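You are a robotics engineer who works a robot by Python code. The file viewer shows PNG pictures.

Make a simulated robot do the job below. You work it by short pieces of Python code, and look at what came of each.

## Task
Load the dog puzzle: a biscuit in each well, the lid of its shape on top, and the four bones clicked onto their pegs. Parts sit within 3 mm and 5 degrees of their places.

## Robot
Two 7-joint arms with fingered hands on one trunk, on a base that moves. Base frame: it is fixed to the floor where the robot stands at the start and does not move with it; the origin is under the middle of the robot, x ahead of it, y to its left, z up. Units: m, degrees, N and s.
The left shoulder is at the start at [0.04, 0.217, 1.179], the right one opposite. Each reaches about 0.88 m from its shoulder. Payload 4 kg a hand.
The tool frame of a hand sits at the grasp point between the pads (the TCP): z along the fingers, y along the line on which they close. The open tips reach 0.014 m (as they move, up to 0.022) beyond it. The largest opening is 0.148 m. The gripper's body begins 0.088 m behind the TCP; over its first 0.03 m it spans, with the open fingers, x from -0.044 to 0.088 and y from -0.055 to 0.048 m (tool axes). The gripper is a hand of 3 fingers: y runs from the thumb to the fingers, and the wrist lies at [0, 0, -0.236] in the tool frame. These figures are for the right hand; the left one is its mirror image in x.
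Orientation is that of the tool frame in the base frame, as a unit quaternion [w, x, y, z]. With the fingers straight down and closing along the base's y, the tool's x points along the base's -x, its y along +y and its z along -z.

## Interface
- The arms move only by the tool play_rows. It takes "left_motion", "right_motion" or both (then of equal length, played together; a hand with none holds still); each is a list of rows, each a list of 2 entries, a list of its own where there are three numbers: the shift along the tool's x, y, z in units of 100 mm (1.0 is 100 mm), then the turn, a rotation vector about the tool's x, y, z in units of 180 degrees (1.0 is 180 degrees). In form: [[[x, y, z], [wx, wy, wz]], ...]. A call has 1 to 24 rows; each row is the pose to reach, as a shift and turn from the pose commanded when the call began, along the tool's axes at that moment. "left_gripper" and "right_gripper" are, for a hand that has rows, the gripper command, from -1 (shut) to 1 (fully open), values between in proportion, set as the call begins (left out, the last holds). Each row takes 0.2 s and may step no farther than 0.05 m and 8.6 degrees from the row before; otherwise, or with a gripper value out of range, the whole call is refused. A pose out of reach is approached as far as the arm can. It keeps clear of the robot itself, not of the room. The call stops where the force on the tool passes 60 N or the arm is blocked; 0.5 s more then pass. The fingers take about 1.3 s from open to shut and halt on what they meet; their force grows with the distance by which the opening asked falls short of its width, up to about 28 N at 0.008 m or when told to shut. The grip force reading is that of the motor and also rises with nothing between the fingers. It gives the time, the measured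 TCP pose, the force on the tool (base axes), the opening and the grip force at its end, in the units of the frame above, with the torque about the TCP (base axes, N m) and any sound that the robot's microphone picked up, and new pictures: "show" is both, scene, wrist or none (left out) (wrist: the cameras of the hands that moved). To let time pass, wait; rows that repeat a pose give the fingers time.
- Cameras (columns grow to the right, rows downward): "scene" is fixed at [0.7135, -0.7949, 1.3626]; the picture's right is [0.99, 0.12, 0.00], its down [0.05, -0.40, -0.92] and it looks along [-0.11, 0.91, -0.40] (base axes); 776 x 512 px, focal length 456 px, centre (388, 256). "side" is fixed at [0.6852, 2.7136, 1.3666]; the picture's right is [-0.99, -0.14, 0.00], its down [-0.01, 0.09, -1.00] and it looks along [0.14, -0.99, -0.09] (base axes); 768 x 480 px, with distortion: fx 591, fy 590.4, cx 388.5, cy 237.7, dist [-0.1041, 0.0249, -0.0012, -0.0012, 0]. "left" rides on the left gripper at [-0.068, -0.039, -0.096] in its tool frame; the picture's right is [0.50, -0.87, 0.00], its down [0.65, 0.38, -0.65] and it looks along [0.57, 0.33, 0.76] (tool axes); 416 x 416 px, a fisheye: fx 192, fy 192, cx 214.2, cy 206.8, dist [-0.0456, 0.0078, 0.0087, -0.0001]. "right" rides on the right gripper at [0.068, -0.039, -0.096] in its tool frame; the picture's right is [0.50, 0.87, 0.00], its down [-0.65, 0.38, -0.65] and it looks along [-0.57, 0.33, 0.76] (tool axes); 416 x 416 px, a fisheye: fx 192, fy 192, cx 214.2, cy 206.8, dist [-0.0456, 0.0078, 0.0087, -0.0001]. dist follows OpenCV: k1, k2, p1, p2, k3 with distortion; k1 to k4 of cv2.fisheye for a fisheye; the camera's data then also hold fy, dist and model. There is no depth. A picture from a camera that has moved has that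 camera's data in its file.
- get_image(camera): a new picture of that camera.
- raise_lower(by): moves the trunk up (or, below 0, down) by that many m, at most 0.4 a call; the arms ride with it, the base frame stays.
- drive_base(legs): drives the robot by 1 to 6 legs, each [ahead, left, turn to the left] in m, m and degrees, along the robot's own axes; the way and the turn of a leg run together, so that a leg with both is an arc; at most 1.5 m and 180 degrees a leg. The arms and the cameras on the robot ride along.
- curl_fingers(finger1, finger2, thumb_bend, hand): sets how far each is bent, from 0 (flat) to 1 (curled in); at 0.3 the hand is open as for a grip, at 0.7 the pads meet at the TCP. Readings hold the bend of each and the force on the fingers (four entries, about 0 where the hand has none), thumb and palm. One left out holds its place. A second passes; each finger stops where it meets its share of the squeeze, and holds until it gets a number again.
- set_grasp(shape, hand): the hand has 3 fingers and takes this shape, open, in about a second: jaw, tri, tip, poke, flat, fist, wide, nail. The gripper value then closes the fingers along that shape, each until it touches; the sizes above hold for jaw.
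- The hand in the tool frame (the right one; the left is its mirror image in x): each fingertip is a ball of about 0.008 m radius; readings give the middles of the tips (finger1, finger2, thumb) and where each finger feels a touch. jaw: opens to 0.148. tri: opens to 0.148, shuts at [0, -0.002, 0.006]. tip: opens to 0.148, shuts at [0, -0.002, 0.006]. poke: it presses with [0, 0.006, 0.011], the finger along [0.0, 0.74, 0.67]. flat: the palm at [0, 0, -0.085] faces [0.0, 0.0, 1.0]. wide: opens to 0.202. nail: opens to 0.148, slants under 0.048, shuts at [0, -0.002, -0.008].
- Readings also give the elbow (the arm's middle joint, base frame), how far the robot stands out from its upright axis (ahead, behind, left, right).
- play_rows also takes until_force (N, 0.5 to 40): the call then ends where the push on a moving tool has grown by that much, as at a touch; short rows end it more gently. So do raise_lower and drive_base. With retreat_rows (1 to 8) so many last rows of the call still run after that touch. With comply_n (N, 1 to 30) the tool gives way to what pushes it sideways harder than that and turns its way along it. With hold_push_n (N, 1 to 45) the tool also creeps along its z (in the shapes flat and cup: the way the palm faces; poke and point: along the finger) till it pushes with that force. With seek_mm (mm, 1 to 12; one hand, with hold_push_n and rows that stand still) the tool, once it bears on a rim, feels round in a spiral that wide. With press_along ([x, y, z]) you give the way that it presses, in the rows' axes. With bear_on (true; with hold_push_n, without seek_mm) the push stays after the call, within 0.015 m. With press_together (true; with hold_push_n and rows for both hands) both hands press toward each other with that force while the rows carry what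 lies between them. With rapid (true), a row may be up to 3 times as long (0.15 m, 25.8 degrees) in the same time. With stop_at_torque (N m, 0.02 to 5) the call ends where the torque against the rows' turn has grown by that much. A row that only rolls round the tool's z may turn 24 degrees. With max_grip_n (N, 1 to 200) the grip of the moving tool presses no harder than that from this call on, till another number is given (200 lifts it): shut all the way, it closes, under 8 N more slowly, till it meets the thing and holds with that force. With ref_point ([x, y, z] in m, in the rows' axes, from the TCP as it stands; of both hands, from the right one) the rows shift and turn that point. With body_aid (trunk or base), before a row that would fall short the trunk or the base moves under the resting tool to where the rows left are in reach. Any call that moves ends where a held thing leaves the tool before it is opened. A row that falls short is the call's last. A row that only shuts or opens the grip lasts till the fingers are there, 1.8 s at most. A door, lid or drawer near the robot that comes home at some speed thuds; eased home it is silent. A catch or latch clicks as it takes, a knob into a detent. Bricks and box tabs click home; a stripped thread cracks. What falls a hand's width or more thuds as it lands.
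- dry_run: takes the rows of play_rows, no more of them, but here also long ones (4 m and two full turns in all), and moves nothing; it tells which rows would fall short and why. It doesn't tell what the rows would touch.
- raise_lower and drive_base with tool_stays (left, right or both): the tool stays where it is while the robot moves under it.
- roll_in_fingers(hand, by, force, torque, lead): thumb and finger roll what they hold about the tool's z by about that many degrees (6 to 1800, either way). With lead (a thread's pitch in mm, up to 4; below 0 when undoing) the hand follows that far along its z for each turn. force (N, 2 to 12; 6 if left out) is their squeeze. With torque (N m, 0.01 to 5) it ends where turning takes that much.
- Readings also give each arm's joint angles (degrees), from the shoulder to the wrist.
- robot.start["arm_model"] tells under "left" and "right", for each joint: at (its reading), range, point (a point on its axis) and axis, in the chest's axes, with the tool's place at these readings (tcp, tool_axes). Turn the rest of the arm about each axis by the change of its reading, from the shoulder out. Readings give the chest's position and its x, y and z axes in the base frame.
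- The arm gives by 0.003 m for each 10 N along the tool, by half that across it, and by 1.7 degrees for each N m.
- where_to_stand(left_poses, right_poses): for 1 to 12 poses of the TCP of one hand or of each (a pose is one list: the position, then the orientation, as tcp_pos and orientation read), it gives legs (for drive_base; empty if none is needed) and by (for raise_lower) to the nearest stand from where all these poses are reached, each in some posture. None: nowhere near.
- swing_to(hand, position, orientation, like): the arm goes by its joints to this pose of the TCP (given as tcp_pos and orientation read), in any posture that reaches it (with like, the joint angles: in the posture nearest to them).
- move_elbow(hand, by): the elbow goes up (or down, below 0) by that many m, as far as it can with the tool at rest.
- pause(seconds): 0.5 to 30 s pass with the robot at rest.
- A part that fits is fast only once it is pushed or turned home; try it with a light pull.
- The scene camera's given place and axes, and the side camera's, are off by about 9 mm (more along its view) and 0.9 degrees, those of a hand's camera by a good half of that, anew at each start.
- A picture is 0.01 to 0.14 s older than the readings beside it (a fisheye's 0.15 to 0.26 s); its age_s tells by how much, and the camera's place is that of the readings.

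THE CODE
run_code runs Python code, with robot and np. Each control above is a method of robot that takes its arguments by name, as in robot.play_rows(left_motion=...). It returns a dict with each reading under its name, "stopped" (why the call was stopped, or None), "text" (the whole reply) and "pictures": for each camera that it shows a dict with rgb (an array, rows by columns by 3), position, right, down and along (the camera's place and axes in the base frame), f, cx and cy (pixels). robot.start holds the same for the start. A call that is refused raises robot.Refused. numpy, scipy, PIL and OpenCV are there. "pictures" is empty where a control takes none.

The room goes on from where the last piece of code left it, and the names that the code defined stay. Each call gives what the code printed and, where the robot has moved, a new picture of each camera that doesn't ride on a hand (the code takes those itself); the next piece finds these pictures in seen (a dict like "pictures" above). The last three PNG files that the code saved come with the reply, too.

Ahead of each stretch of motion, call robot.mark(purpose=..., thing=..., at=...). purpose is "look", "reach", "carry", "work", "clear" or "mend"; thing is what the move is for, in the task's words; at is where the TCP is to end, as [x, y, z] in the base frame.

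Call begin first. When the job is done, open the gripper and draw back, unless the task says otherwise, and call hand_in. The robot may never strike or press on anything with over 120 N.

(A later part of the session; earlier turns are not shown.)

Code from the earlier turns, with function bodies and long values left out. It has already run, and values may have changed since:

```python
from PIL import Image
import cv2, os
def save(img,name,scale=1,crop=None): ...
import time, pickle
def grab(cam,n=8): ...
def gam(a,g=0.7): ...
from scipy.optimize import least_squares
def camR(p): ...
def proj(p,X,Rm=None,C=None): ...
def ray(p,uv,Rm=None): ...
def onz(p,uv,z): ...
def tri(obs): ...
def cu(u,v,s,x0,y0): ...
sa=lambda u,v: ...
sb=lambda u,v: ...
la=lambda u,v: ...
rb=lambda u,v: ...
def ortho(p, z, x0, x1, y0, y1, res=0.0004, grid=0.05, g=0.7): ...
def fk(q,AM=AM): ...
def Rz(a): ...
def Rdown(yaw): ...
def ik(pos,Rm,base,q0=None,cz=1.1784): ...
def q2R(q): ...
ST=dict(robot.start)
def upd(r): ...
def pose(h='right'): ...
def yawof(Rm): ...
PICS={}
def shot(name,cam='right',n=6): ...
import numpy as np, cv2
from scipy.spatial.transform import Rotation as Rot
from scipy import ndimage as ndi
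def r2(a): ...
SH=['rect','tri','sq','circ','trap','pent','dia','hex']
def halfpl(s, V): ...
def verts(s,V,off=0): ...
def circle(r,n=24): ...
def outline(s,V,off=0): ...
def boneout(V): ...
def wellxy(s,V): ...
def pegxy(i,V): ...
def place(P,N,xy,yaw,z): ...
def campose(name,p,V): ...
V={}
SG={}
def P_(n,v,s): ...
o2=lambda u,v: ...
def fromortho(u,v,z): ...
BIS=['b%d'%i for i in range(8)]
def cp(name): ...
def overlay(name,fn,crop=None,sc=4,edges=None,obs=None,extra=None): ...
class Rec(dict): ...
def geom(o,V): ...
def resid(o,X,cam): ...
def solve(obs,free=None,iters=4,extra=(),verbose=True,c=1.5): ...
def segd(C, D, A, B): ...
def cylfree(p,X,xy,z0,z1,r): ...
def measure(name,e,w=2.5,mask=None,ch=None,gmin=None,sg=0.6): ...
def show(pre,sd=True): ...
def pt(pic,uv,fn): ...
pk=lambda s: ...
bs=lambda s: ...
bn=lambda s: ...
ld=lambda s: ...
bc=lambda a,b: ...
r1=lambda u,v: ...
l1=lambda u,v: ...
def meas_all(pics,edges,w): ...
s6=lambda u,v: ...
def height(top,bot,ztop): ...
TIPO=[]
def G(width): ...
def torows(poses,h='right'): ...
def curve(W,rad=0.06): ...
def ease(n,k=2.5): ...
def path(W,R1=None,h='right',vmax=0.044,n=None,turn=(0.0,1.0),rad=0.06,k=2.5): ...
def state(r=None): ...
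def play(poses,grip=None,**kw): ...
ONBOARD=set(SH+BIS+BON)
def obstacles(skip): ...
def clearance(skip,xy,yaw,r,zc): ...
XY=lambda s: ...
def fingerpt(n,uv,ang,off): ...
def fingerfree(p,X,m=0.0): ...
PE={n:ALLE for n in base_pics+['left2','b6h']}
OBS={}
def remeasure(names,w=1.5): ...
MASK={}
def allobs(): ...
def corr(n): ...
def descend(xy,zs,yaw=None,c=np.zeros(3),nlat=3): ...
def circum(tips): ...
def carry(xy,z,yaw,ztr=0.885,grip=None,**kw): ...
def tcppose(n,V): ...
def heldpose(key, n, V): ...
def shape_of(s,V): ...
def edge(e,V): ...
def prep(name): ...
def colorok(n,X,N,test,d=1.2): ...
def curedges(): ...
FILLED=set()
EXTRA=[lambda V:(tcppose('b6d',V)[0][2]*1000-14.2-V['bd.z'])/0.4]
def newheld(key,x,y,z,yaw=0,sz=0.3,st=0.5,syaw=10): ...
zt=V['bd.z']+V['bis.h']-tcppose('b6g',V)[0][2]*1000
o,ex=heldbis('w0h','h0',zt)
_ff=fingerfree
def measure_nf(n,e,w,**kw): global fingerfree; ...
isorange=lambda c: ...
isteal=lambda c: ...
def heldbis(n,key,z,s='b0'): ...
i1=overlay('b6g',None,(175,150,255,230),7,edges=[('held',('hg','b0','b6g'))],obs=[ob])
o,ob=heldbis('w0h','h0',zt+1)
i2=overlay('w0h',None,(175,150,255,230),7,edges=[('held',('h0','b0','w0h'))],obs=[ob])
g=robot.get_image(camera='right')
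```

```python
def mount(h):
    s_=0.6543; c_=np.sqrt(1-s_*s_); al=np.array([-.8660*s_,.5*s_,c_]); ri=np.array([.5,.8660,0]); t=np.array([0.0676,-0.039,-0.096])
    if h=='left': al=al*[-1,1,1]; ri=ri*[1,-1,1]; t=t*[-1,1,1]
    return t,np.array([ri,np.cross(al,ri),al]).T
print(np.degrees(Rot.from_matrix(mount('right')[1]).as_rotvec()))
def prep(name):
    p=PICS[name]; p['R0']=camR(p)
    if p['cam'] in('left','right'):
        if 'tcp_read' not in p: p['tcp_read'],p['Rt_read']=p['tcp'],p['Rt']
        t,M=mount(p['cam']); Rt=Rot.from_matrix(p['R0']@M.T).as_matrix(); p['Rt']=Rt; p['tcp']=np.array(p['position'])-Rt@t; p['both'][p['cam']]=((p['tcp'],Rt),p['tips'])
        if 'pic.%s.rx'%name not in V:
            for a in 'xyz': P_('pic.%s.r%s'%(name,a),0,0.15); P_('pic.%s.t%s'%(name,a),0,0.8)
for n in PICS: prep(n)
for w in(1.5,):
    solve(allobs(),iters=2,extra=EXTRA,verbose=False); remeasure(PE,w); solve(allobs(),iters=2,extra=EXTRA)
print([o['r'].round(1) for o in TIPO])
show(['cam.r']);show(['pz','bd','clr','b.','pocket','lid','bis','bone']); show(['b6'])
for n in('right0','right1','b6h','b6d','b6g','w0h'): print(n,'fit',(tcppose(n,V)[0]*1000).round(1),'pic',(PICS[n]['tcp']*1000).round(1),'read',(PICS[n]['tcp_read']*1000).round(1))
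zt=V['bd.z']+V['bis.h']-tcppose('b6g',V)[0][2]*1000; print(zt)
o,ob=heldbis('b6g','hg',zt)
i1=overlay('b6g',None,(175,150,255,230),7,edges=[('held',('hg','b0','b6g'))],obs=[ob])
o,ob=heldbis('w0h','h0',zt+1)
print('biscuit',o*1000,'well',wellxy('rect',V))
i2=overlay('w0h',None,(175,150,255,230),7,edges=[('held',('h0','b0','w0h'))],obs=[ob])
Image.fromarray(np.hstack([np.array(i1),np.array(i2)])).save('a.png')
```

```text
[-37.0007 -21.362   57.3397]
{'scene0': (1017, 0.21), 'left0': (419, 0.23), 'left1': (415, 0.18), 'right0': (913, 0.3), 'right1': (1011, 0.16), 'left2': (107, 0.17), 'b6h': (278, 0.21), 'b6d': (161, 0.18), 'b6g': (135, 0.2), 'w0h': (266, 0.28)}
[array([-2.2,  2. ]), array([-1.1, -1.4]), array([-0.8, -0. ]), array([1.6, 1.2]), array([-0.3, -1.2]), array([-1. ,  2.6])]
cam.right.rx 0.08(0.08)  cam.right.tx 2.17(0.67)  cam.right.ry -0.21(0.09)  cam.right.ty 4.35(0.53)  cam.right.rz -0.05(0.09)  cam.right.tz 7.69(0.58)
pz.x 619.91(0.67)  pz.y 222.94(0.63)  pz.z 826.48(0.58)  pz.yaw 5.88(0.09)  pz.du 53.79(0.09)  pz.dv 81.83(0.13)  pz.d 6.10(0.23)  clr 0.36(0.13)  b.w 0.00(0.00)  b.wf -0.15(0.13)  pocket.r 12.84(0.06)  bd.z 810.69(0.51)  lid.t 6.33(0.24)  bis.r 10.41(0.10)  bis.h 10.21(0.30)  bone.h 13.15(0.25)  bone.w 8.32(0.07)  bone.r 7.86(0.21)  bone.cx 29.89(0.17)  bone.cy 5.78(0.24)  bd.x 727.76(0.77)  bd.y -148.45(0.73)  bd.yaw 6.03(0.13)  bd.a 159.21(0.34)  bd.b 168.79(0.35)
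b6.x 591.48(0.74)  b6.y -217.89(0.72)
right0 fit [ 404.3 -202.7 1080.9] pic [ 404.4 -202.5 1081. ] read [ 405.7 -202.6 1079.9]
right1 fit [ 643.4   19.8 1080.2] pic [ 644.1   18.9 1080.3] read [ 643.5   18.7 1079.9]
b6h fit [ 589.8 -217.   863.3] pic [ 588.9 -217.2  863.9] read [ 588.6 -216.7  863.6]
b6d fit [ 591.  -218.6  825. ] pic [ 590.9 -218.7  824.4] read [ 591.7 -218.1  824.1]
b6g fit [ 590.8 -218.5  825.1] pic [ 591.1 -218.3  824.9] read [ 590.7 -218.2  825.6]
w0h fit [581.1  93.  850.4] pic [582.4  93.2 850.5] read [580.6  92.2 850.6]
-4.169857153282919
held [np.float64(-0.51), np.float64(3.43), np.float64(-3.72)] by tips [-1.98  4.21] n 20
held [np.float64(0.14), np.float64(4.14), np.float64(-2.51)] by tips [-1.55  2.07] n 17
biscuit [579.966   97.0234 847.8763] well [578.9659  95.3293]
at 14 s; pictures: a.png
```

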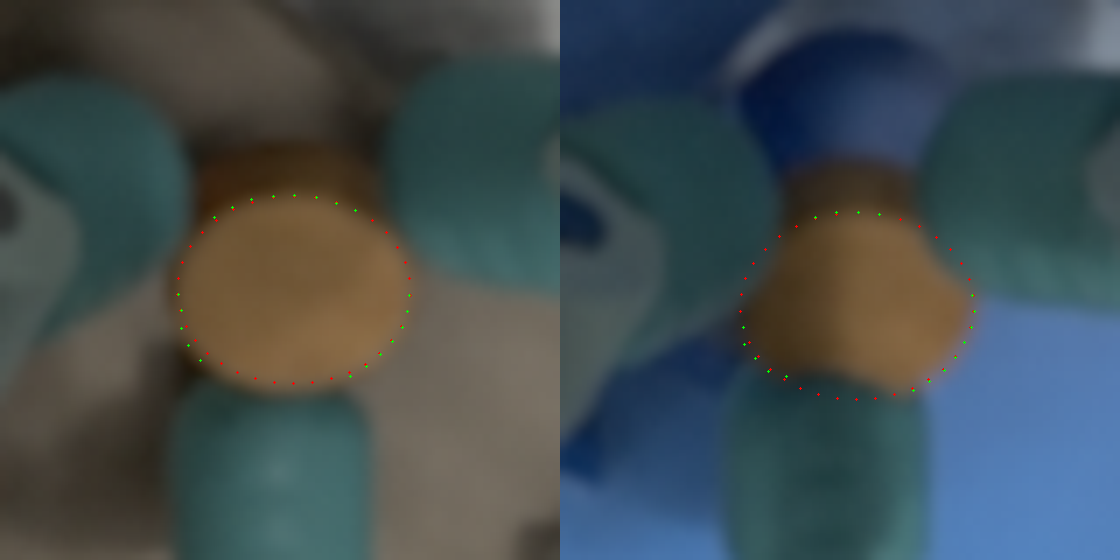

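```python
CUR={}
_pose=pose
def pose(h='right'):
    if h=='right' and CUR.get('t')==ST['time_s']: return CUR['p'].copy(),CUR['R'].copy()
    return np.array(ST[h+'_tcp_pos'],float), q2R(ST[h+'_orientation'])
def setcur(n):
    p,Rm=tcppose(n,V); CUR.update(t=ST['time_s'],p=p,R=Rm)
def line(dst,n,R1=None,k=1.5):
    p0,R0=pose(); rv=np.zeros(3) if R1 is None else Rot.from_matrix(R1@R0.T).as_rotvec(); u=ease(n,k); a=np.minimum(1,u*1.5)
    return [(np.r_[p0[:2]+(dst[:2]-p0[:2])*aa,p0[2]+(dst[2]-p0[2])*uu],Rot.from_rotvec(rv*aa).as_matrix()@R0) for uu,aa in zip(u,a)]
setcur('w0h'); p0,R0=pose()
dst=np.r_[p0[:2]+np.array([-0.6,-1.1])/1000,0.8412]
r=play(line(dst,3))
robot.mark(purpose='clear',thing='biscuit',at=[*map(float,dst)])
r=play([pose()],grip=G(0.031))
shot('w0r'); prep('w0r'); overlay('w0r','a.png',(140,110,290,260),5,edges=[('pocket','rect')])
```

```text
t 15.2 tcp [581.3  91.2 842.4] yaw 18.06 tilt [-0.02  0.11] F [-0.4, 0.5, 0.1] M [-0.02, -0.04, -0.01] w 0.0187 g 5.1 stop None
   tips [[16.0, 7.6, 4.9], [-13.2, 6.7, 4.9], [-0.1, -14.5, 5.3]] ff [4.7, 3.3, 0.1, 0.0, 3.5, 0.0] q [69.1, 33.8, -84.8, 126.5, -147.0, 116.4, 142.2] chest z 1.1768
    right_touch [[0.01, 0.0062, 0.0049], [-0.0103, 0.0059, 0.0053], [0.0006, -0.0073, 0.0054]]
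    right joints allow a turn about the tool's z of [40.0, -350.0]
t 16.5 tcp [581.1  91.4 842.7] yaw 18.06 tilt [-0.02  0.11] F [-0.5, -0.2, 2.3] M [-0.05, -0.02, 0.03] w 0.0293 g 0.1 stop None
   tips [[20.2, 10.4, 6.0], [-19.9, 11.6, 6.3], [-0.2, -21.6, 6.3]] ff [0.0, 0.1, 0.1, 0.0, 1.8, 0.1] q [69.1, 33.7, -84.8, 126.5, -147.0, 116.4, 142.2] chest z 1.1768
    left_mean force [-0.05, -0.15, 0.24]
    right_mean force [0.04, 0.17, 0.42]
    right_touch [None, None, [0.0003, -0.0245, 0.0153]]
    right joints allow a turn about the tool's z of [40.0, -350.0]
at 17 s; pictures: scene, side, a.png
```

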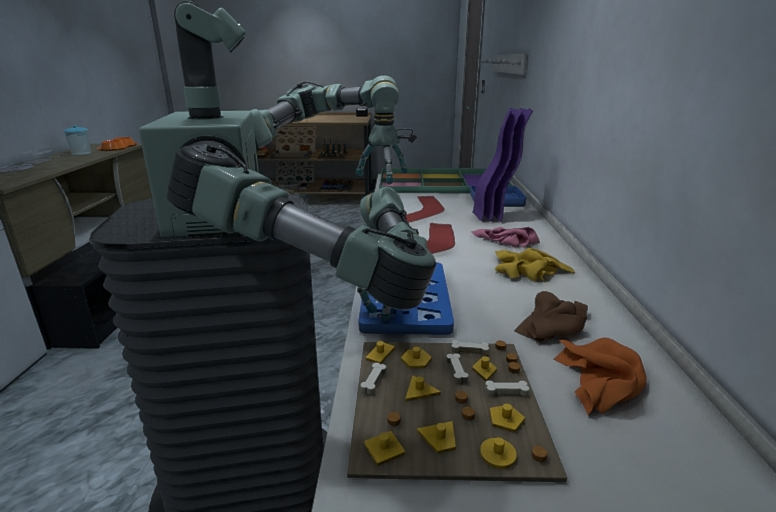

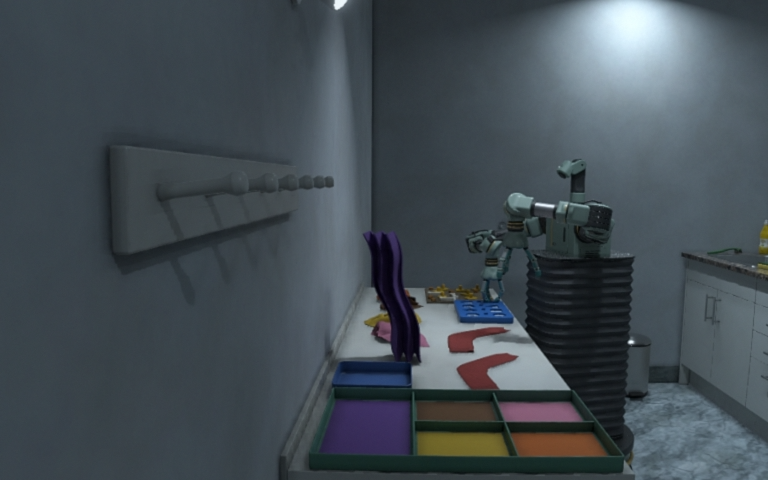

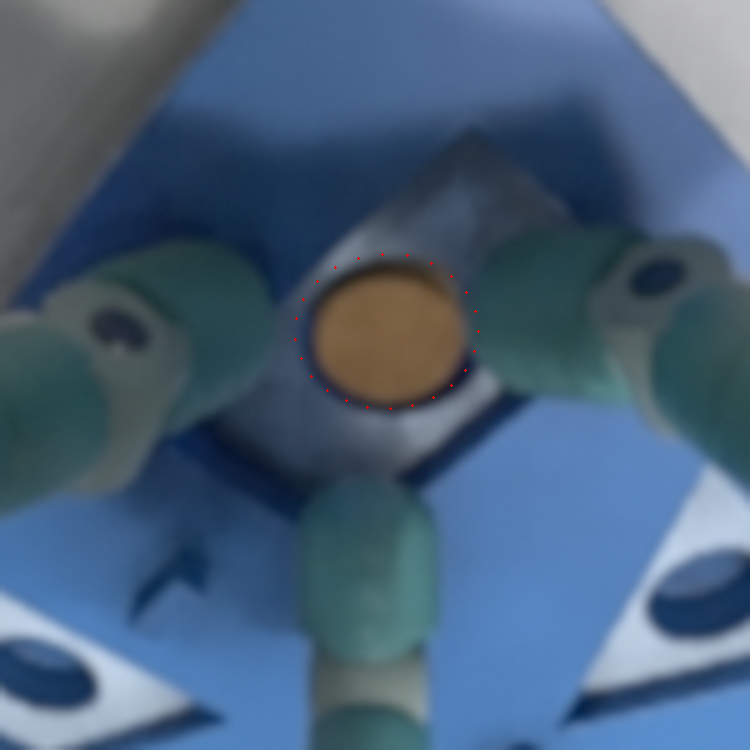

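```python
FILLED.add('rect')
def clearance(skip,xy,yaw,r,zc):
    X=obstacles(skip); d=1e9
    for a in(30,150,270):
        u=np.array([np.cos(np.radians(yaw+a)),np.sin(np.radians(yaw+a))])
        for k in np.linspace(0,1.5,7):
            c=np.r_[xy+u*(r+15*k),zc+20*k]; dz=np.maximum(c[2]-X[:,2],0)
            d=min(d,np.sqrt(((X[:,:2]-c[:2])**2).sum(1)+dz**2).min()-9-1.5*k)
    return d
def localfit(n,also=(),edges=None,ws=(4,2.5,1.5),keep=True,mask=None):
    PE[n]=curedges() if edges is None else edges
    if mask is not None: MASK[n]=mask
    pre=tuple(['pic.%s.'%n]+[a+'.' for a in also]); others=[o for m in OBS if m!=n for o in OBS[m] if 'e' in o and o['e'][1] in also and o['e'][0] in('lid','bis','bone')]
    for i,w in enumerate(ws):
        remeasure([n],w); sd=solve(OBS[n]+others,free=lambda k:k.startswith(pre) and (k.startswith('pic') or k.split('.')[1] in('x','y','yaw')),iters=2,verbose=False)
    rr=np.concatenate([o['r'] for o in OBS[n]]); p,Rm=tcppose(n,V)
    print(n,'fit',(p*1000).round(1),'yaw %.2f'%yawof(Rm),'sd',[round(sd['pic.%s.t%s'%(n,a)],2) for a in 'xyz'],'pic',(PICS[n]['tcp']*1000).round(1),'n',len(rr),'rms %.2f'%(1.48*np.median(abs(rr))))
    setcur(n)
def look(n,also=(),**kw):
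    shot(n,n=5); prep(n); localfit(n,also,**kw)
def state(r=None):
    r=r or ST; p=np.array(r['right_tcp_pos']); Rm=q2R(r['right_orientation'])
    print('t %.1f'%r['time_s'],(p*1000).round(1),'yaw %.1f'%yawof(Rm),'F',r['right_ft_force'],'w',r['right_width'],'ff',[r['right_finger forces'][i] for i in(0,1,4)],'tips',(np.array(r['right_fingertips'])*1000).round(1).tolist(),'q7',r['right_joint angles'][6],'STOP '+r['stopped'] if r['stopped'] else '')
    for k in r:
        if k not in robot.start and not any(a in k for a in('allow a turn','left_mean','stopped in')): print('   ',k,r[k])
def reach(s,yaw,off=(0,1.0),zh=858,zg=825.6,width=0.031,thing='biscuit',ztr=0.885):
    xy=XY(s)-r2(yaw)@np.array(off)
    robot.mark(purpose='reach',thing=thing,at=[*map(float,xy/1000),zg/1000])
    return carry(xy,zh,yaw,ztr,grip=G(width))
localfit('w0r')
for s in BIS:
    if s in ONBOARD: print(s,[int(clearance(s,XY(s),y,23.5,V['bd.z']+8)) for y in range(0,120,10)])
```

```text
w0r fit [580.8  90.5 842.6] yaw 18.09 sd [np.float64(0.12), np.float64(0.13), np.float64(0.13)] pic [580.8  91.9 842.1] n 263 rms 0.28
b0 [4, 1, 0, -2, -5, -7, -6, -3, -1, 2, 7, 8]
b1 [-4, -5, -8, -4, 0, 3, 4, 1, 0, -3, -7, -6]
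b2 [7, 4, 0, -3, -7, -6, -4, -5, -8, -4, 0, 3]
b3 [-3, -4, -4, -2, 0, 4, 3, 2, 4, 8, 4, 0]
b4 [5, 7, 11, 9, 4, 0, -3, -4, -4, -2, 0, 4]
b5 [-4, -2, 1, 5, 9, 9, 7, 6, 6, 2, 0, -3]
b7 [6, 3, 1, 0, 0, 1, 4, 7, 11, 14, 14, 10]
at 17 s; pictures: none, as the robot has not moved
```

```python
r=reach('b5',45)
f1=robot.get_image(camera='right')['pictures']['right']
look('b5h0',['b5'])
r=upd(robot.pause(seconds=0.5)); state(r)
look('b5h',['b5']); show(['b5'])
a=PICS['b5h0']['rgb'].mean(2); b=PICS['b5h']['rgb'].mean(2); c=f1['rgb'].astype(np.float32).mean(2)
print(cv2.phaseCorrelate(a[40:150,100:300].astype(np.float64),b[40:150,100:300].astype(np.float64)),cv2.phaseCorrelate(c[40:150,100:300].astype(np.float64),b[40:150,100:300].astype(np.float64)))
save(np.hstack([np.clip(128+4*(a-b),0,255),np.clip(128+4*(c-b),0,255),gam(b)]),'a.png',1.2)
```

```text
t 19.9 [ 642.4 -221.9  858.6] yaw 44.8 F [0.2, 0.0, 0.5] w 0.0307 ff [0.0, 0.1, 0.0] tips [[20.2, 10.4, 6.0], [-19.9, 11.6, 6.3], [0.7, -22.9, 6.8]] q7 74.3 
b5h0 fit [ 644.9 -223.7  858.1] yaw 44.87 sd [np.float64(0.1), np.float64(0.1), np.float64(0.16)] pic [ 644.3 -222.3  858.1] n 340 rms 0.29
t 20.4 [ 642.5 -221.7  858.8] yaw 44.8 F [-0.6, 0.2, -0.3] w 0.0307 ff [0.0, 0.1, 0.0] tips [[20.2, 10.4, 6.0], [-19.9, 11.6, 6.3], [0.7, -22.9, 6.8]] q7 74.3 
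    right_mean force [0.53, 0.11, 0.0]
b5h fit [ 644.7 -222.   858.9] yaw 44.88 sd [np.float64(0.1), np.float64(0.1), np.float64(0.16)] pic [ 644.4 -222.2  858.2] n 340 rms 0.30
b5.x 643.12(0.20)  b5.y -222.25(0.18)
((-0.4678095601228023, -1.3603197911291574), 0.6432404372443474) ((-0.4765384579611691, -1.3354396441575958), 0.6425223228369344)
at 20 s; pictures: scene, side, a.png
```

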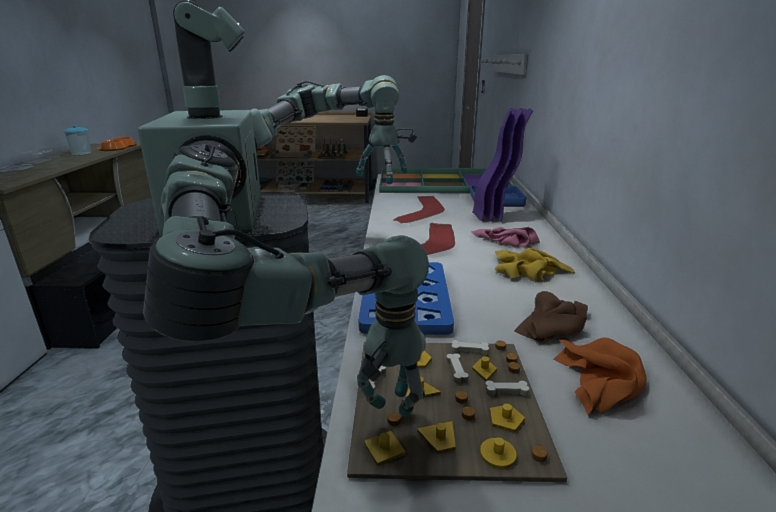

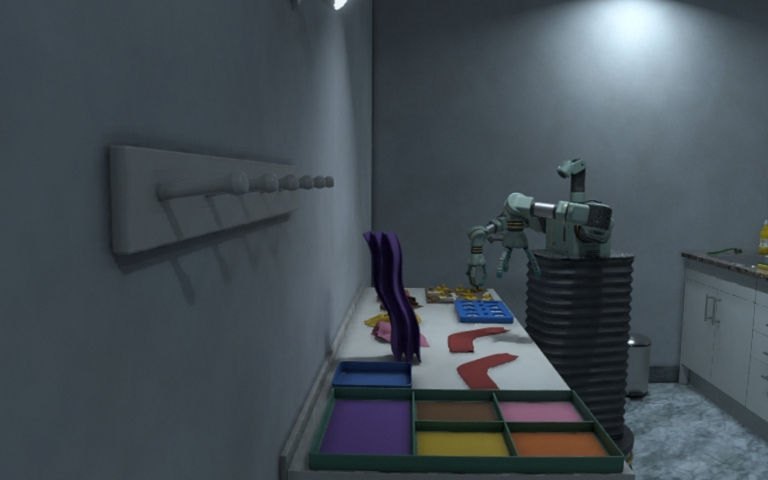

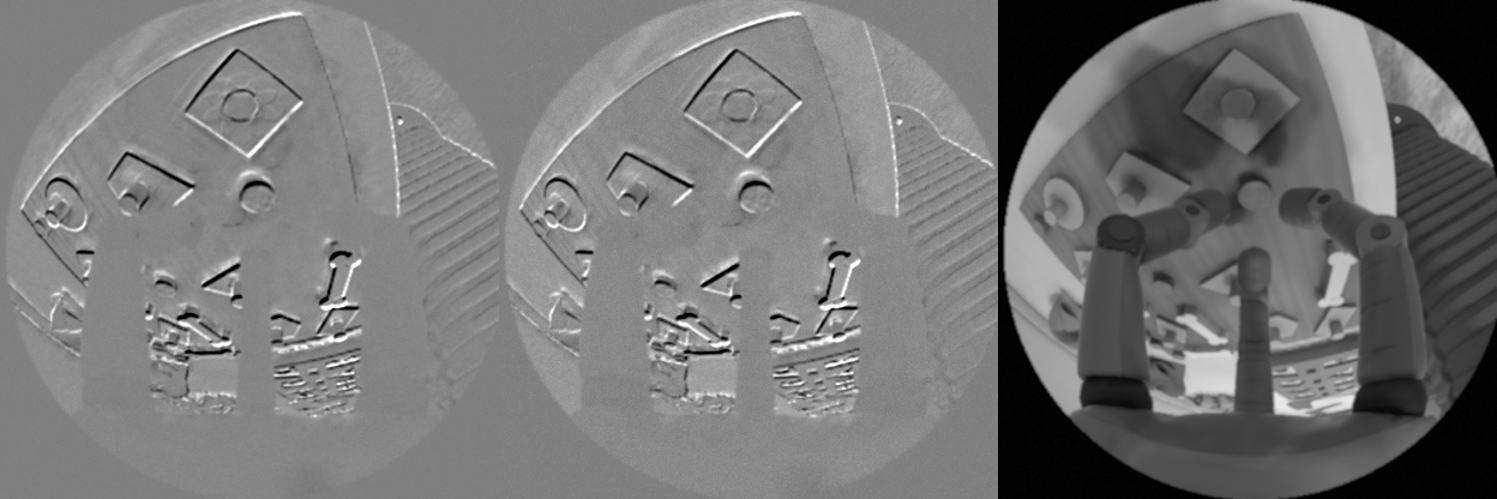

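```python
del OBS['b5h0'],PE['b5h0']
for n in('b6h','w0h','right1','left1','left2'):
    for a in 'xyz': SG['pic.%s.t%s'%(n,a)]=(0,1.5)
def prep(name):
    p=PICS[name]; p['R0']=camR(p)
    if p['cam'] in('left','right'):
        if 'tcp_read' not in p: p['tcp_read'],p['Rt_read']=p['tcp'],p['Rt']
        t,M=mount(p['cam']); Rt=Rot.from_matrix(p['R0']@M.T).as_matrix(); p['Rt']=Rt; p['tcp']=np.array(p['position'])-Rt@t; p['both'][p['cam']]=((p['tcp'],Rt),p['tips'])
        d=(p['tcp_read']-p['tcp'])*500; w=np.degrees(Rot.from_matrix(p['Rt_read']@Rt.T).as_rotvec())/2
        if 'pic.%s.rx'%name not in V:
            for i,a in enumerate('xyz'): P_('pic.%s.r%s'%(name,a),w[i],0.12); P_('pic.%s.t%s'%(name,a),d[i],0.7)
def shot(name,cam='right',n=5):
    p=grab(cam,n); h=cam if cam in('left','right') else 'right'; rd=lambda hh:(np.array(ST[hh+'_tcp_pos'],float),q2R(ST[hh+'_orientation']))
    p['tcp'],p['Rt']=rd(h); p['tips']=np.array(ST[h+'_fingertips']); p['t']=ST['time_s']
    p['both']={hh:(rd(hh),np.array(ST[hh+'_fingertips'])) for hh in('left','right')}
    PICS[name]=p; return p
def softpath(W,R1,vmax=0.045,turn=(0.1,0.9),rad=0.07,tail=(0.030,0.016,0.007,0.002,0.0003),head=(0.010,0.025)):
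    p0,R0=pose(); C,s=curve([p0]+list(W),rad); rv=Rot.from_matrix(R1@R0.T).as_rotvec(); L=s[-1]
    for m in range(0,25-len(tail)-len(head)):
        st=np.r_[head,[vmax]*m,tail]
        if st.sum()<L: continue
        u=np.cumsum(st)/st.sum(); a=np.clip((u-turn[0])/(turn[1]-turn[0]),0,1)
        if np.diff(np.r_[0,a]).max()*np.degrees(np.linalg.norm(rv))<=8.3: break
    P=np.stack([np.interp(u*L,s,C[:,i]) for i in range(3)],1)
    return [(p,Rot.from_rotvec(rv*x).as_matrix()@R0) for p,x in zip(P,a)]
def carry(xy,z,yaw,ztr=0.885,grip=None,**kw):
    p0,R0=pose(); xy=np.array(xy)/1000
    return play(softpath([[p0[0],p0[1],ztr],[*xy,ztr],[*xy,z/1000]],Rdown(yaw)),grip,**kw)
def down(xy,z,yaw,fr=(0.2,0.52,0.8,0.95,1.0),**kw):
    p0,R0=pose(); dst=np.r_[np.array(xy)/1000,z/1000]; rv=Rot.from_matrix(Rdown(yaw)@R0.T).as_rotvec(); out=[]
    for u in fr:
        a=min(1,u*1.8); out.append((np.r_[p0[:2]+(dst[:2]-p0[:2])*a,p0[2]+(dst[2]-p0[2])*u],Rot.from_rotvec(rv*a).as_matrix()@R0))
    r=play(out,**kw)
    if not r['stopped']: CUR.update(t=ST['time_s'],p=dst,R=Rdown(yaw))
    return r
def grip(g,**kw):
    p,Rm=pose(); r=play([(p,Rm)],g,**kw); CUR.update(t=ST['time_s'],p=p,R=Rm); return r
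BOFF=np.array([-0.4,3.4])
def take_bis(s,yaw,well,yaw2=None):
    down(XY(s)-r2(yaw)@[0,1.0],826.0,yaw); grip(-1,max_grip_n=8); ONBOARD.discard(s)
    yaw2=yaw if yaw2 is None else yaw2; xy=wellxy(well,V)-r2(yaw2)@BOFF
    robot.mark(purpose='carry',thing='biscuit',at=[*map(float,xy/1000),0.843])
    carry(xy,853,yaw2); n='w'+well+'h'; look(n)
    o,ob=heldbis(n,'h'+s,-3.2); print('biscuit-well',(o[:2]*1000-wellxy(well,V)).round(1))
    overlay(n,'a.png',(150,120,280,250),4.5,edges=[('held',('h'+s,'b0',n)),('pocket',well)],obs=[ob] if ob else None)
take_bis('b5',45,'tri')
```

```text
t 21.9 [ 641.9 -222.8  827.1] yaw 44.8 F [-0.6, -0.1, -0.3] w 0.0307 ff [0.0, 0.0, 0.0] tips [[20.2, 10.4, 6.0], [-19.9, 11.6, 6.3], [0.7, -22.9, 6.8]] q7 77.3 
t 23.0 [ 641.9 -222.9  826.9] yaw 44.8 F [0.2, -0.6, 0.4] w 0.0196 ff [6.8, 6.9, 6.7] tips [[14.4, 9.0, 4.7], [-14.3, 7.7, 6.3], [-0.2, -16.8, 5.0]] q7 77.3 
    right_mean force [0.17, -0.04, 0.25]
    right_touch [[0.0094, 0.0059, 0.0056], [-0.0089, 0.0043, 0.0068], [0.0, -0.0106, 0.0046]]
t 27.1 [571.2 175.8 851. ] yaw 44.8 F [-0.1, -0.2, -0.1] w 0.0203 ff [6.1, 6.9, 7.1] tips [[15.0, 8.1, 5.5], [-13.9, 6.9, 5.1], [-0.2, -16.8, 5.0]] q7 121.1 
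    right_touch [[0.0107, 0.0056, 0.0052], [-0.0081, 0.0044, 0.0044], [-0.0002, -0.0121, 0.0051]]
wtrih fit [571.3 174.3 851.2] yaw 44.82 sd [np.float64(0.1), np.float64(0.12), np.float64(0.13)] pic [572.3 174.9 852. ] n 250 rms 0.38
held [np.float64(-0.92), np.float64(0.36), np.float64(-2.76)] by tips [-0.88  0.53] n 15
biscuit-well [-0.2 -2.8]
at 27 s; pictures: scene, side, a.png
```

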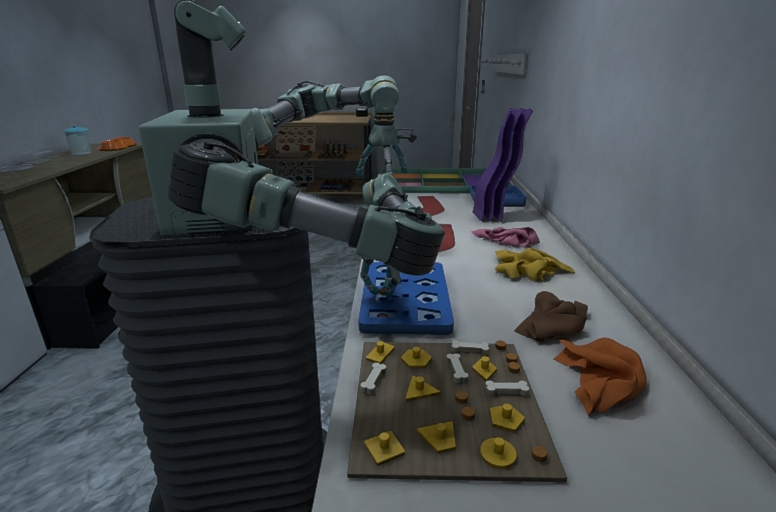

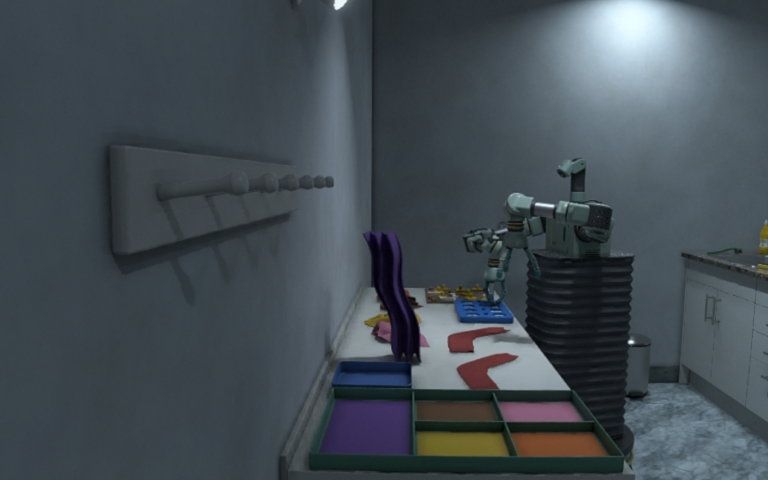

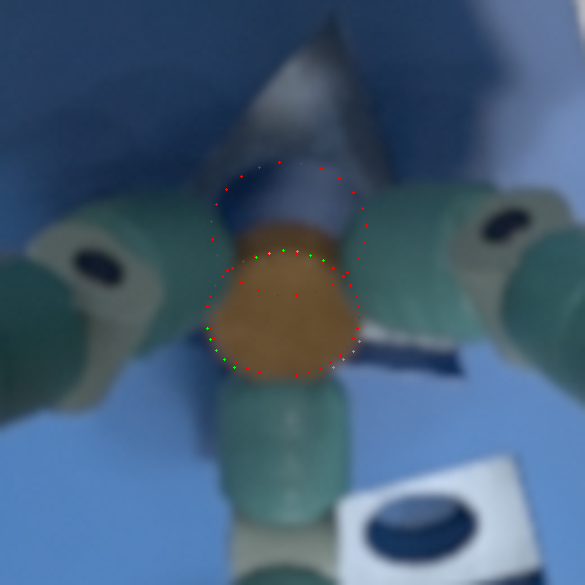

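```python
BOFF=np.array([-0.5,0.5])
def checkbis(n,well):
    p=cp(n); im=PICS[n]['rgb']; g=np.arange(-22,22.1,.5); a,b=np.meshgrid(g,g); c=wellxy(well,V)
    uv=proj(p,np.stack([c[0]+a,c[1]+b,np.full_like(a,V['pz.z']-V['pz.d'])],-1)/1000).astype(np.float32); I=cv2.remap(im.astype(np.float32),uv[...,0],uv[...,1],cv2.INTER_LINEAR)
    m=(I[...,0]-I[...,2])/(I.sum(-1)+10)>0.1; rr=np.hypot(a,b); ins,out=(m&(rr<13.8)).sum()*.25,(m&(rr>=13.8)).sum()*.25
    print('orange inside %.0f outside %.0f mm2'%(ins,out)); return ins>230 and out<12
def drop_bis(s,well,z=841.9):
    n='w'+well+'h'; o=heldpose('h'+s,n,V)[0]; p0,R0=pose(); yaw=round(yawof(R0),1)
    xy=p0[:2]*1000+wellxy(well,V)-o[:2]*1000
    down(xy,z,yaw,fr=(0.4,0.85,1.0))
    robot.mark(purpose='clear',thing='biscuit',at=[*map(float,xy/1000),z/1000]); grip(G(0.031)); FILLED.add(well)
    n='w'+well+'r'; look(n); overlay(n,'b.png',(150,120,280,250),4.5,edges=[('pocket',well)]); return checkbis(n,well)
if drop_bis('b5','tri'):
    reach('b4',20); look('b4h',['b4','b3']); show(['b4','b3'])
    overlay('b4h','c.png',(90,70,340,300),3)
```

```text
t 28.1 [571.8 178.5 842.6] yaw 44.8 F [-0.3, -0.4, 0.0] w 0.0206 ff [6.0, 6.4, 7.5] tips [[15.0, 8.1, 5.5], [-13.9, 6.9, 5.1], [-0.2, -16.8, 5.0]] q7 121.0 
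    right_touch [[0.0098, 0.0051, 0.0051], [-0.0098, 0.0038, 0.0052], [-0.0003, -0.0115, 0.0057]]
t 29.3 [571.6 178.2 843. ] yaw 44.8 F [-1.5, 0.6, 2.4] w 0.031 ff [0.0, 0.0, 1.7] tips [[19.4, 10.3, 4.8], [-17.4, 10.4, 4.7], [0.2, -22.0, 4.7]] q7 121.0 
    right_mean force [-0.24, 0.24, 0.71]
    right_touch [None, None, [-0.0002, -0.024, 0.0134]]
wtrir fit [571.6 176.  842. ] yaw 44.81 sd [np.float64(0.08), np.float64(0.11), np.float64(0.12)] pic [571.5 177.1 841.8] n 251 rms 0.35
orange inside 367 outside 0 mm2
t 33.5 [ 768.3 -191.7  858.4] yaw 20.3 F [0.0, 0.1, 0.7] w 0.0314 ff [0.0, 0.0, 0.0] tips [[19.6, 11.3, 5.5], [-20.4, 12.4, 6.6], [0.4, -22.5, 5.1]] q7 84.7 
b4h fit [ 768.3 -193.8  858. ] yaw 20.22 sd [np.float64(0.09), np.float64(0.1), np.float64(0.11)] pic [ 769.1 -193.3  857.6] n 344 rms 0.30
b3.x 755.30(0.32)  b3.y -154.12(0.31)  b4.x 765.96(0.24)  b4.y -193.63(0.26)
at 34 s; pictures: scene, side, b.png, c.png
```

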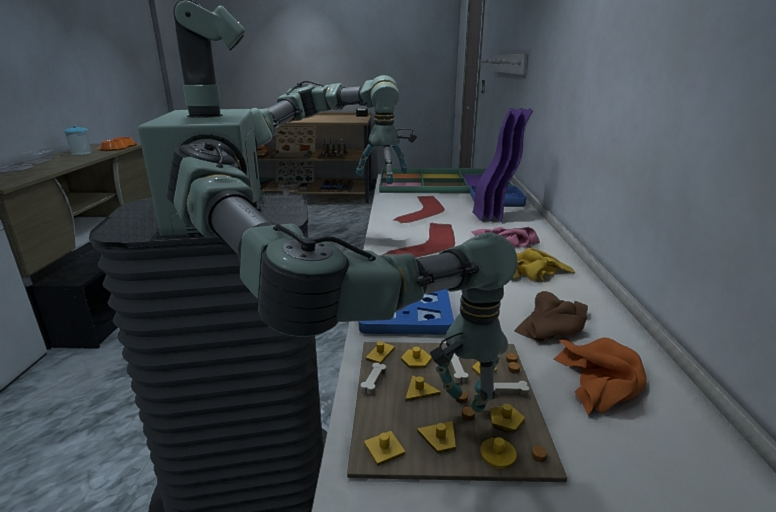

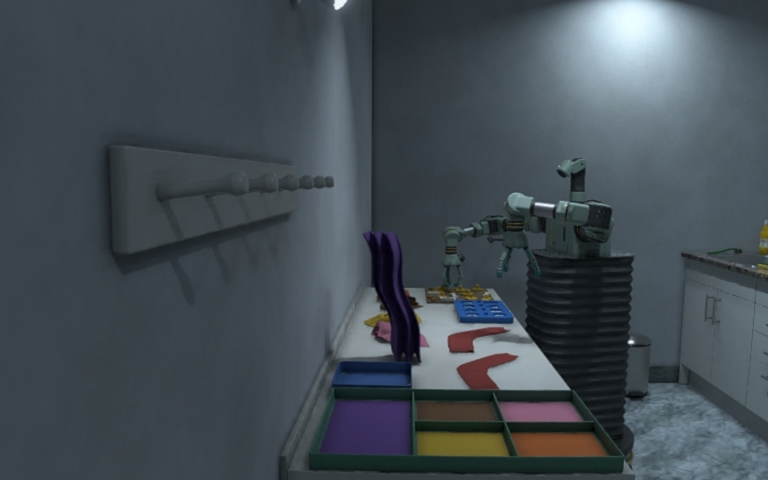

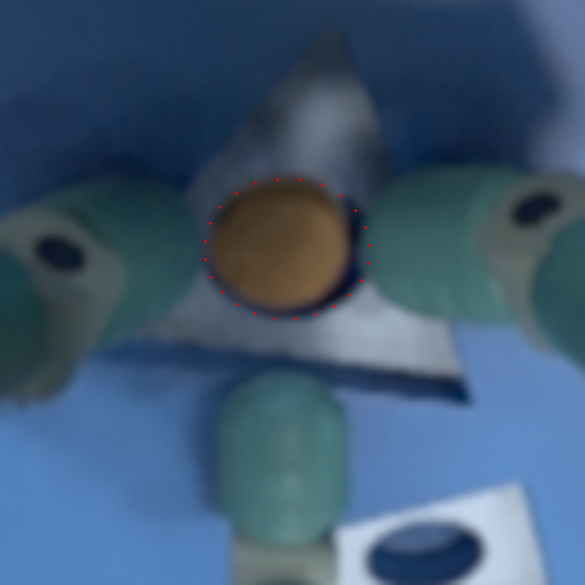

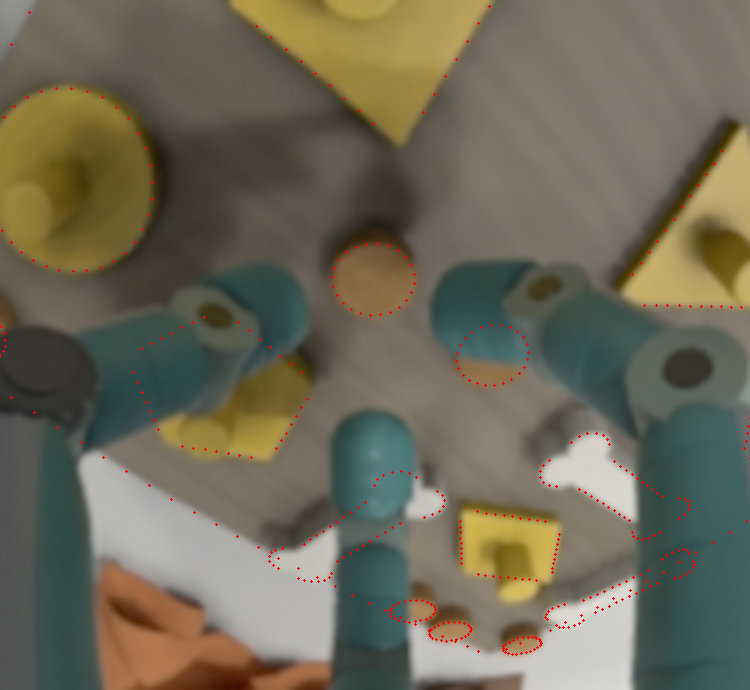

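```python
def bestyaw(s,lo,hi,near):
    ys=np.arange(lo,hi+1,5); c=np.array([clearance(s,XY(s)-r2(y)@[0,.5],y,23.5,V['bd.z']+8) for y in ys]); sc=np.minimum(c,7)-0.01*abs(ys-near); i=sc.argmax(); print('yaw',ys[i],'clearance %.1f'%c[i]); return float(ys[i])
def cycle(s,well,nxt):
    yaw=round(yawof(pose()[1])/5)*5.
    take_bis(s,yaw,well); ob=PICS['w'+well+'h']; c,rr=circum(ob['tips']); d=heldpose('h'+s,'w'+well+'h',V)[0][:2]*1000-wellxy(well,V)
    if not(14<rr<19.5) or np.hypot(*d)>6 or np.hypot(V['h'+s+'.x']+c[0],V['h'+s+'.y']-c[1]-.9)>3: print('CHECK the grip'); return False
    if not drop_bis(s,well,842.6): print('CHECK the well'); return False
    if nxt:
        reach(nxt,bestyaw(nxt,15,135,yaw)); look(nxt+'h',[nxt]); show([nxt]); overlay(nxt+'h','c.png',(110,90,320,290),3)
    return True
def joinpng(names,out='j.png'):
    ims=[Image.open(n) for n in names]; H=min(i.height for i in ims); ims=[i.resize((int(i.width*H/i.height),H)) for i in ims]
    Image.fromarray(np.hstack([np.array(i.convert('RGB')) for i in ims])).save(out)
    for n in names: os.remove(n)
print(cycle('b4','trap','b3')); joinpng(['a.png','b.png','c.png'])
```

```text
t 34.9 [ 766.5 -193.   826.5] yaw 20.1 F [-0.3, -0.5, 0.2] w 0.0314 ff [0.0, 0.0, 0.0] tips [[19.6, 11.3, 5.5], [-20.4, 12.4, 6.6], [0.4, -22.5, 5.1]] q7 87.0 
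t 36.2 [ 766.5 -193.1  826.2] yaw 20.1 F [0.4, -0.1, -0.2] w 0.0176 ff [5.6, 5.2, 5.5] tips [[14.8, 8.8, 5.8], [-13.0, 7.4, 6.5], [-0.1, -16.8, 5.9]] q7 87.0 
    right_mean force [-0.1, -0.03, 0.2]
    right_touch [[0.0103, 0.006, 0.006], [-0.0081, 0.0048, 0.0065], [0.0007, -0.0113, 0.0062]]
t 40.1 [685.9 106.9 851.8] yaw 20.1 F [0.1, 0.8, -0.1] w 0.0176 ff [5.8, 5.0, 5.6] tips [[14.8, 8.8, 5.8], [-13.0, 7.4, 6.5], [-0.1, -16.8, 5.9]] q7 123.2 
    right_touch [[0.011, 0.0061, 0.0062], [-0.0076, 0.0053, 0.0063], [0.0013, -0.0104, 0.0061]]
wtraph fit [685.3 107.4 852.1] yaw 20.24 sd [np.float64(0.1), np.float64(0.08), np.float64(0.08)] pic [686.7 107.  852.7] n 306 rms 0.28
held [np.float64(-1.57), np.float64(0.56), np.float64(-2.5)] by tips [-1.33  0.4 ] n 17
biscuit-well [-2.3  1. ]
t 41.2 [688.6 105.1 842.7] yaw 19.7 F [0.1, 0.8, -0.3] w 0.0168 ff [5.7, 4.3, 5.5] tips [[16.0, 7.8, 6.0], [-13.0, 7.4, 6.5], [-0.1, -18.2, 6.2]] q7 123.3 
    right_touch [[0.0111, 0.0054, 0.0064], [-0.0079, 0.0043, 0.0053], [0.001, -0.0123, 0.0061]]
t 42.9 [688.2 105.4 843.6] yaw 19.8 F [-0.2, -0.1, 1.1] w 0.0323 ff [0.0, 0.0, 2.0] tips [[20.6, 11.2, 5.6], [-20.2, 12.3, 6.2], [-0.5, -24.5, 6.1]] q7 123.1 
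    right_mean force [-0.22, 0.3, 0.6]
    right_touch [None, None, [-0.0001, -0.0273, 0.0146]]
wtrapr fit [687.4 104.3 842.6] yaw 19.87 sd [np.float64(0.1), np.float64(0.08), np.float64(0.08)] pic [689.7 105.9 843.5] n 260 rms 0.26
orange inside 334 outside 0 mm2
yaw 40 clearance 7.2
t 46.3 [ 759.2 -153.3  856.9] yaw 39.9 F [1.1, -0.2, 0.0] w 0.0304 ff [0.0, 0.0, 0.1] tips [[20.6, 12.0, 6.1], [-20.2, 12.3, 6.2], [0.2, -23.6, 6.1]] q7 72.8 
b3h fit [ 758.4 -153.7  857. ] yaw 39.90 sd [np.float64(0.09), np.float64(0.1), np.float64(0.09)] pic [ 757.1 -153.2  857. ] n 362 rms 0.37
b3.x 755.39(0.21)  b3.y -154.21(0.22)
True
at 46 s; pictures: scene, side, j.png
```

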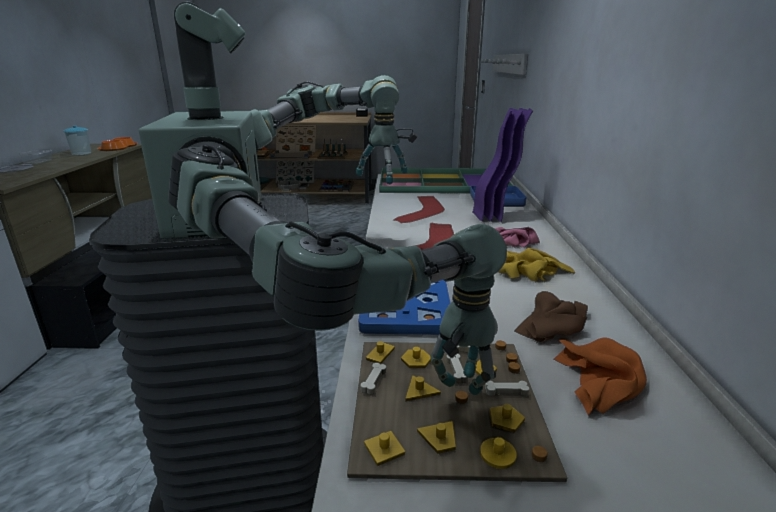

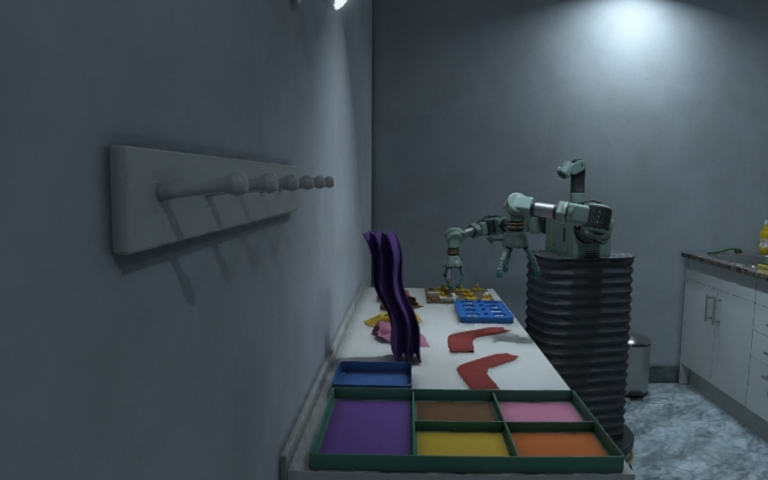

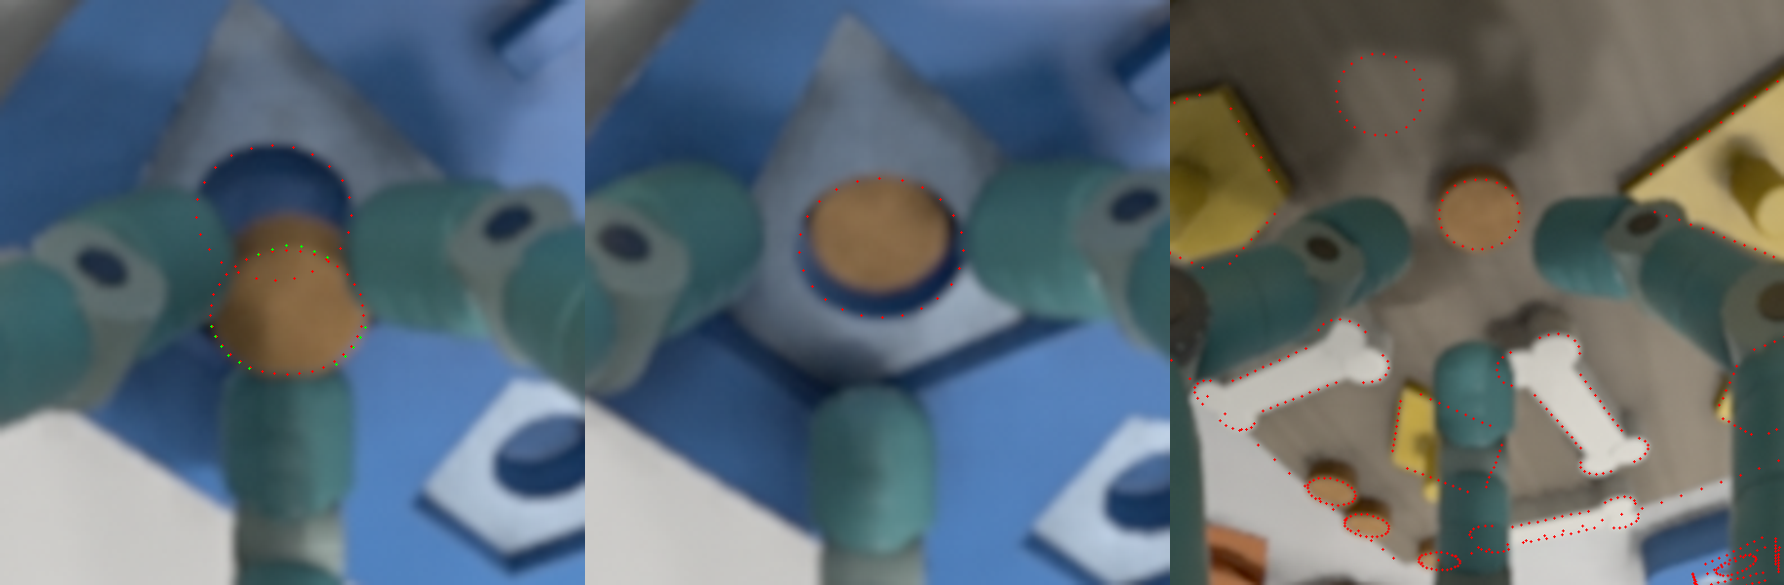

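```python
def globalfit(ws=(1.5,),names=None):
    for w in ws:
        solve(allobs(),iters=2,extra=EXTRA,verbose=False); remeasure(names or list(OBS),w)
    solve(allobs(),iters=2,extra=EXTRA)
    show(['cam.r']);show(['pz','bd','clr','b.','pocket','lid','bis','bone'])
t=time.time(); globalfit(); print(time.time()-t); show([s+'.'+a for s in SH for a in('a','b','r','h','s')],False)
for n in OBS:
    if PICS[n]['cam']=='right': print(n,(tcppose(n,V)[0]*1000-(PICS[n]['tcp']+PICS[n]['tcp_read'])*500).round(1),np.round([V['pic.%s.r%s'%(n,a)]-SG['pic.%s.r%s'%(n,a)][0] for a in 'xyz'],2))
# residuals by kind and by facing, in mm along the outward normal
import collections
def resstats(names):
    st=collections.defaultdict(list)
    for n in names:
        p=cp(n)
        for o in OBS[n]:
            X,N=edge(o['e'],V); X,N=X[o['idx']],N[o['idx']]; D=X-p['position']; D/=np.linalg.norm(D,axis=1,keepdims=True); f=(D*N).sum(1)
            for ff,r_ in zip(f,o['r']): st[o['e'][0],'near' if ff<-.15 else 'far' if ff>.15 else 'side'].append(-r_)
    for k in sorted(st): print(k,len(st[k]),'%.2f +- %.2f px'%(np.median(st[k]),1.48*np.median(abs(st[k]-np.median(st[k])))))
resstats([n for n in OBS if n[0] in 'bw'])
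```

```text
{'scene0': (1006, 0.21), 'left0': (417, 0.26), 'left1': (414, 0.19), 'right0': (901, 0.3), 'right1': (1005, 0.17), 'left2': (108, 0.13), 'b6h': (278, 0.21), 'b6d': (155, 0.21), 'b6g': (137, 0.19), 'w0h': (267, 0.23), 'w0r': (259, 0.27), 'b5h': (343, 0.27), 'wtrih': (244, 0.3), 'wtrir': (243, 0.3), 'b4h': (345, 0.22), 'wtraph': (303, 0.25), 'wtrapr': (262, 0.23), 'b3h': (362, 0.25)}
cam.right.rx 0.10(0.05)  cam.right.tx 2.12(0.54)  cam.right.ry -0.24(0.06)  cam.right.ty 4.26(0.45)  cam.right.rz -0.05(0.06)  cam.right.tz 7.07(0.50)
pz.x 620.21(0.56)  pz.y 223.35(0.56)  pz.z 827.19(0.50)  pz.yaw 5.82(0.07)  pz.du 53.86(0.08)  pz.dv 81.84(0.12)  pz.d 6.68(0.12)  clr 0.64(0.08)  b.w 0.00(0.00)  b.wf -0.23(0.08)  pocket.r 12.80(0.04)  bd.z 810.57(0.45)  lid.t 6.72(0.21)  bis.r 10.55(0.07)  bis.h 10.48(0.25)  bone.h 13.46(0.21)  bone.w 8.30(0.05)  bone.r 7.91(0.15)  bone.cx 29.93(0.12)  bone.cy 5.83(0.17)  bd.x 727.86(0.62)  bd.y -148.65(0.61)  bd.yaw 5.98(0.09)  bd.a 159.14(0.28)  bd.b 169.14(0.29)
23.852731466293335
rect.a 30.86  rect.b 16.96  tri.r 19.55  sq.r 24.03  circ.r 26.89  pent.r 25.19  hex.r 26.80  dia.r 20.22  dia.ang 56.10  trap.ang 72.94  trap.h1 25.61  trap.h2 26.36  trap.s 22.09
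right0 [-0.7  0.2  0.7] [0.03 0.02 0.07]
right1 [-0.1  1.9  0.3] [-0.03  0.05  0.09]
b6h [ 1.1  0.3 -0.4] [ 0.05 -0.04  0.04]
b6d [-0.2  0.1  0.7] [ 0.09 -0.09  0.01]
b6g [-0.   0.2 -0.2] [ 0.05 -0.02 -0.07]
w0h [-0.1  1.1 -0.2] [-0.02  0.01 -0.17]
w0r [ 0.2 -0.4  0.2] [-0.03 -0.02  0.  ]
b5h [1.2 0.4 0.4] [ 0.07 -0.05  0.04]
wtrih [-0.3 -0.1 -0.3] [-0.1   0.02 -0.02]
wtrir [ 0.2 -0.7 -0.4] [-0.03  0.04 -0.05]
b4h [-0.1 -0.9  0. ] [-0.   -0.02 -0.02]
wtraph [-0.5  1.2 -0.2] [-0.04 -0.03  0.04]
wtrapr [-1.  -0.6 -1. ] [-0.01 -0.03  0.08]
b3h [0.5 0.1 0.1] [-0.02  0.06 -0.02]
('bis', 'far') 121 0.27 +- 0.43 px
('bis', 'near') 225 0.11 +- 0.19 px
('bis', 'side') 57 -0.34 +- 0.39 px
('board', 'near') 217 0.19 +- 0.36 px
('board', 'side') 4 -0.68 +- 0.26 px
('bone', 'far') 315 0.04 +- 0.21 px
('bone', 'near') 285 0.07 +- 0.16 px
('bone', 'side') 89 -0.06 +- 0.23 px
('lid', 'far') 307 0.02 +- 0.18 px
('lid', 'near') 365 0.05 +- 0.17 px
('lid', 'side') 124 -0.01 +- 0.18 px
('pocket', 'far') 125 -0.10 +- 0.24 px
('pocket', 'near') 208 0.42 +- 0.27 px
('pocket', 'side') 44 0.07 +- 0.31 px
('wfloor', 'far') 410 0.14 +- 0.20 px
('wfloor', 'side') 25 -0.08 +- 0.07 px
('wtop', 'near') 245 0.01 +- 0.19 px
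('wtop', 'side') 32 0.13 +- 0.14 px
at 46 s; pictures: none, as the robot has not moved
```

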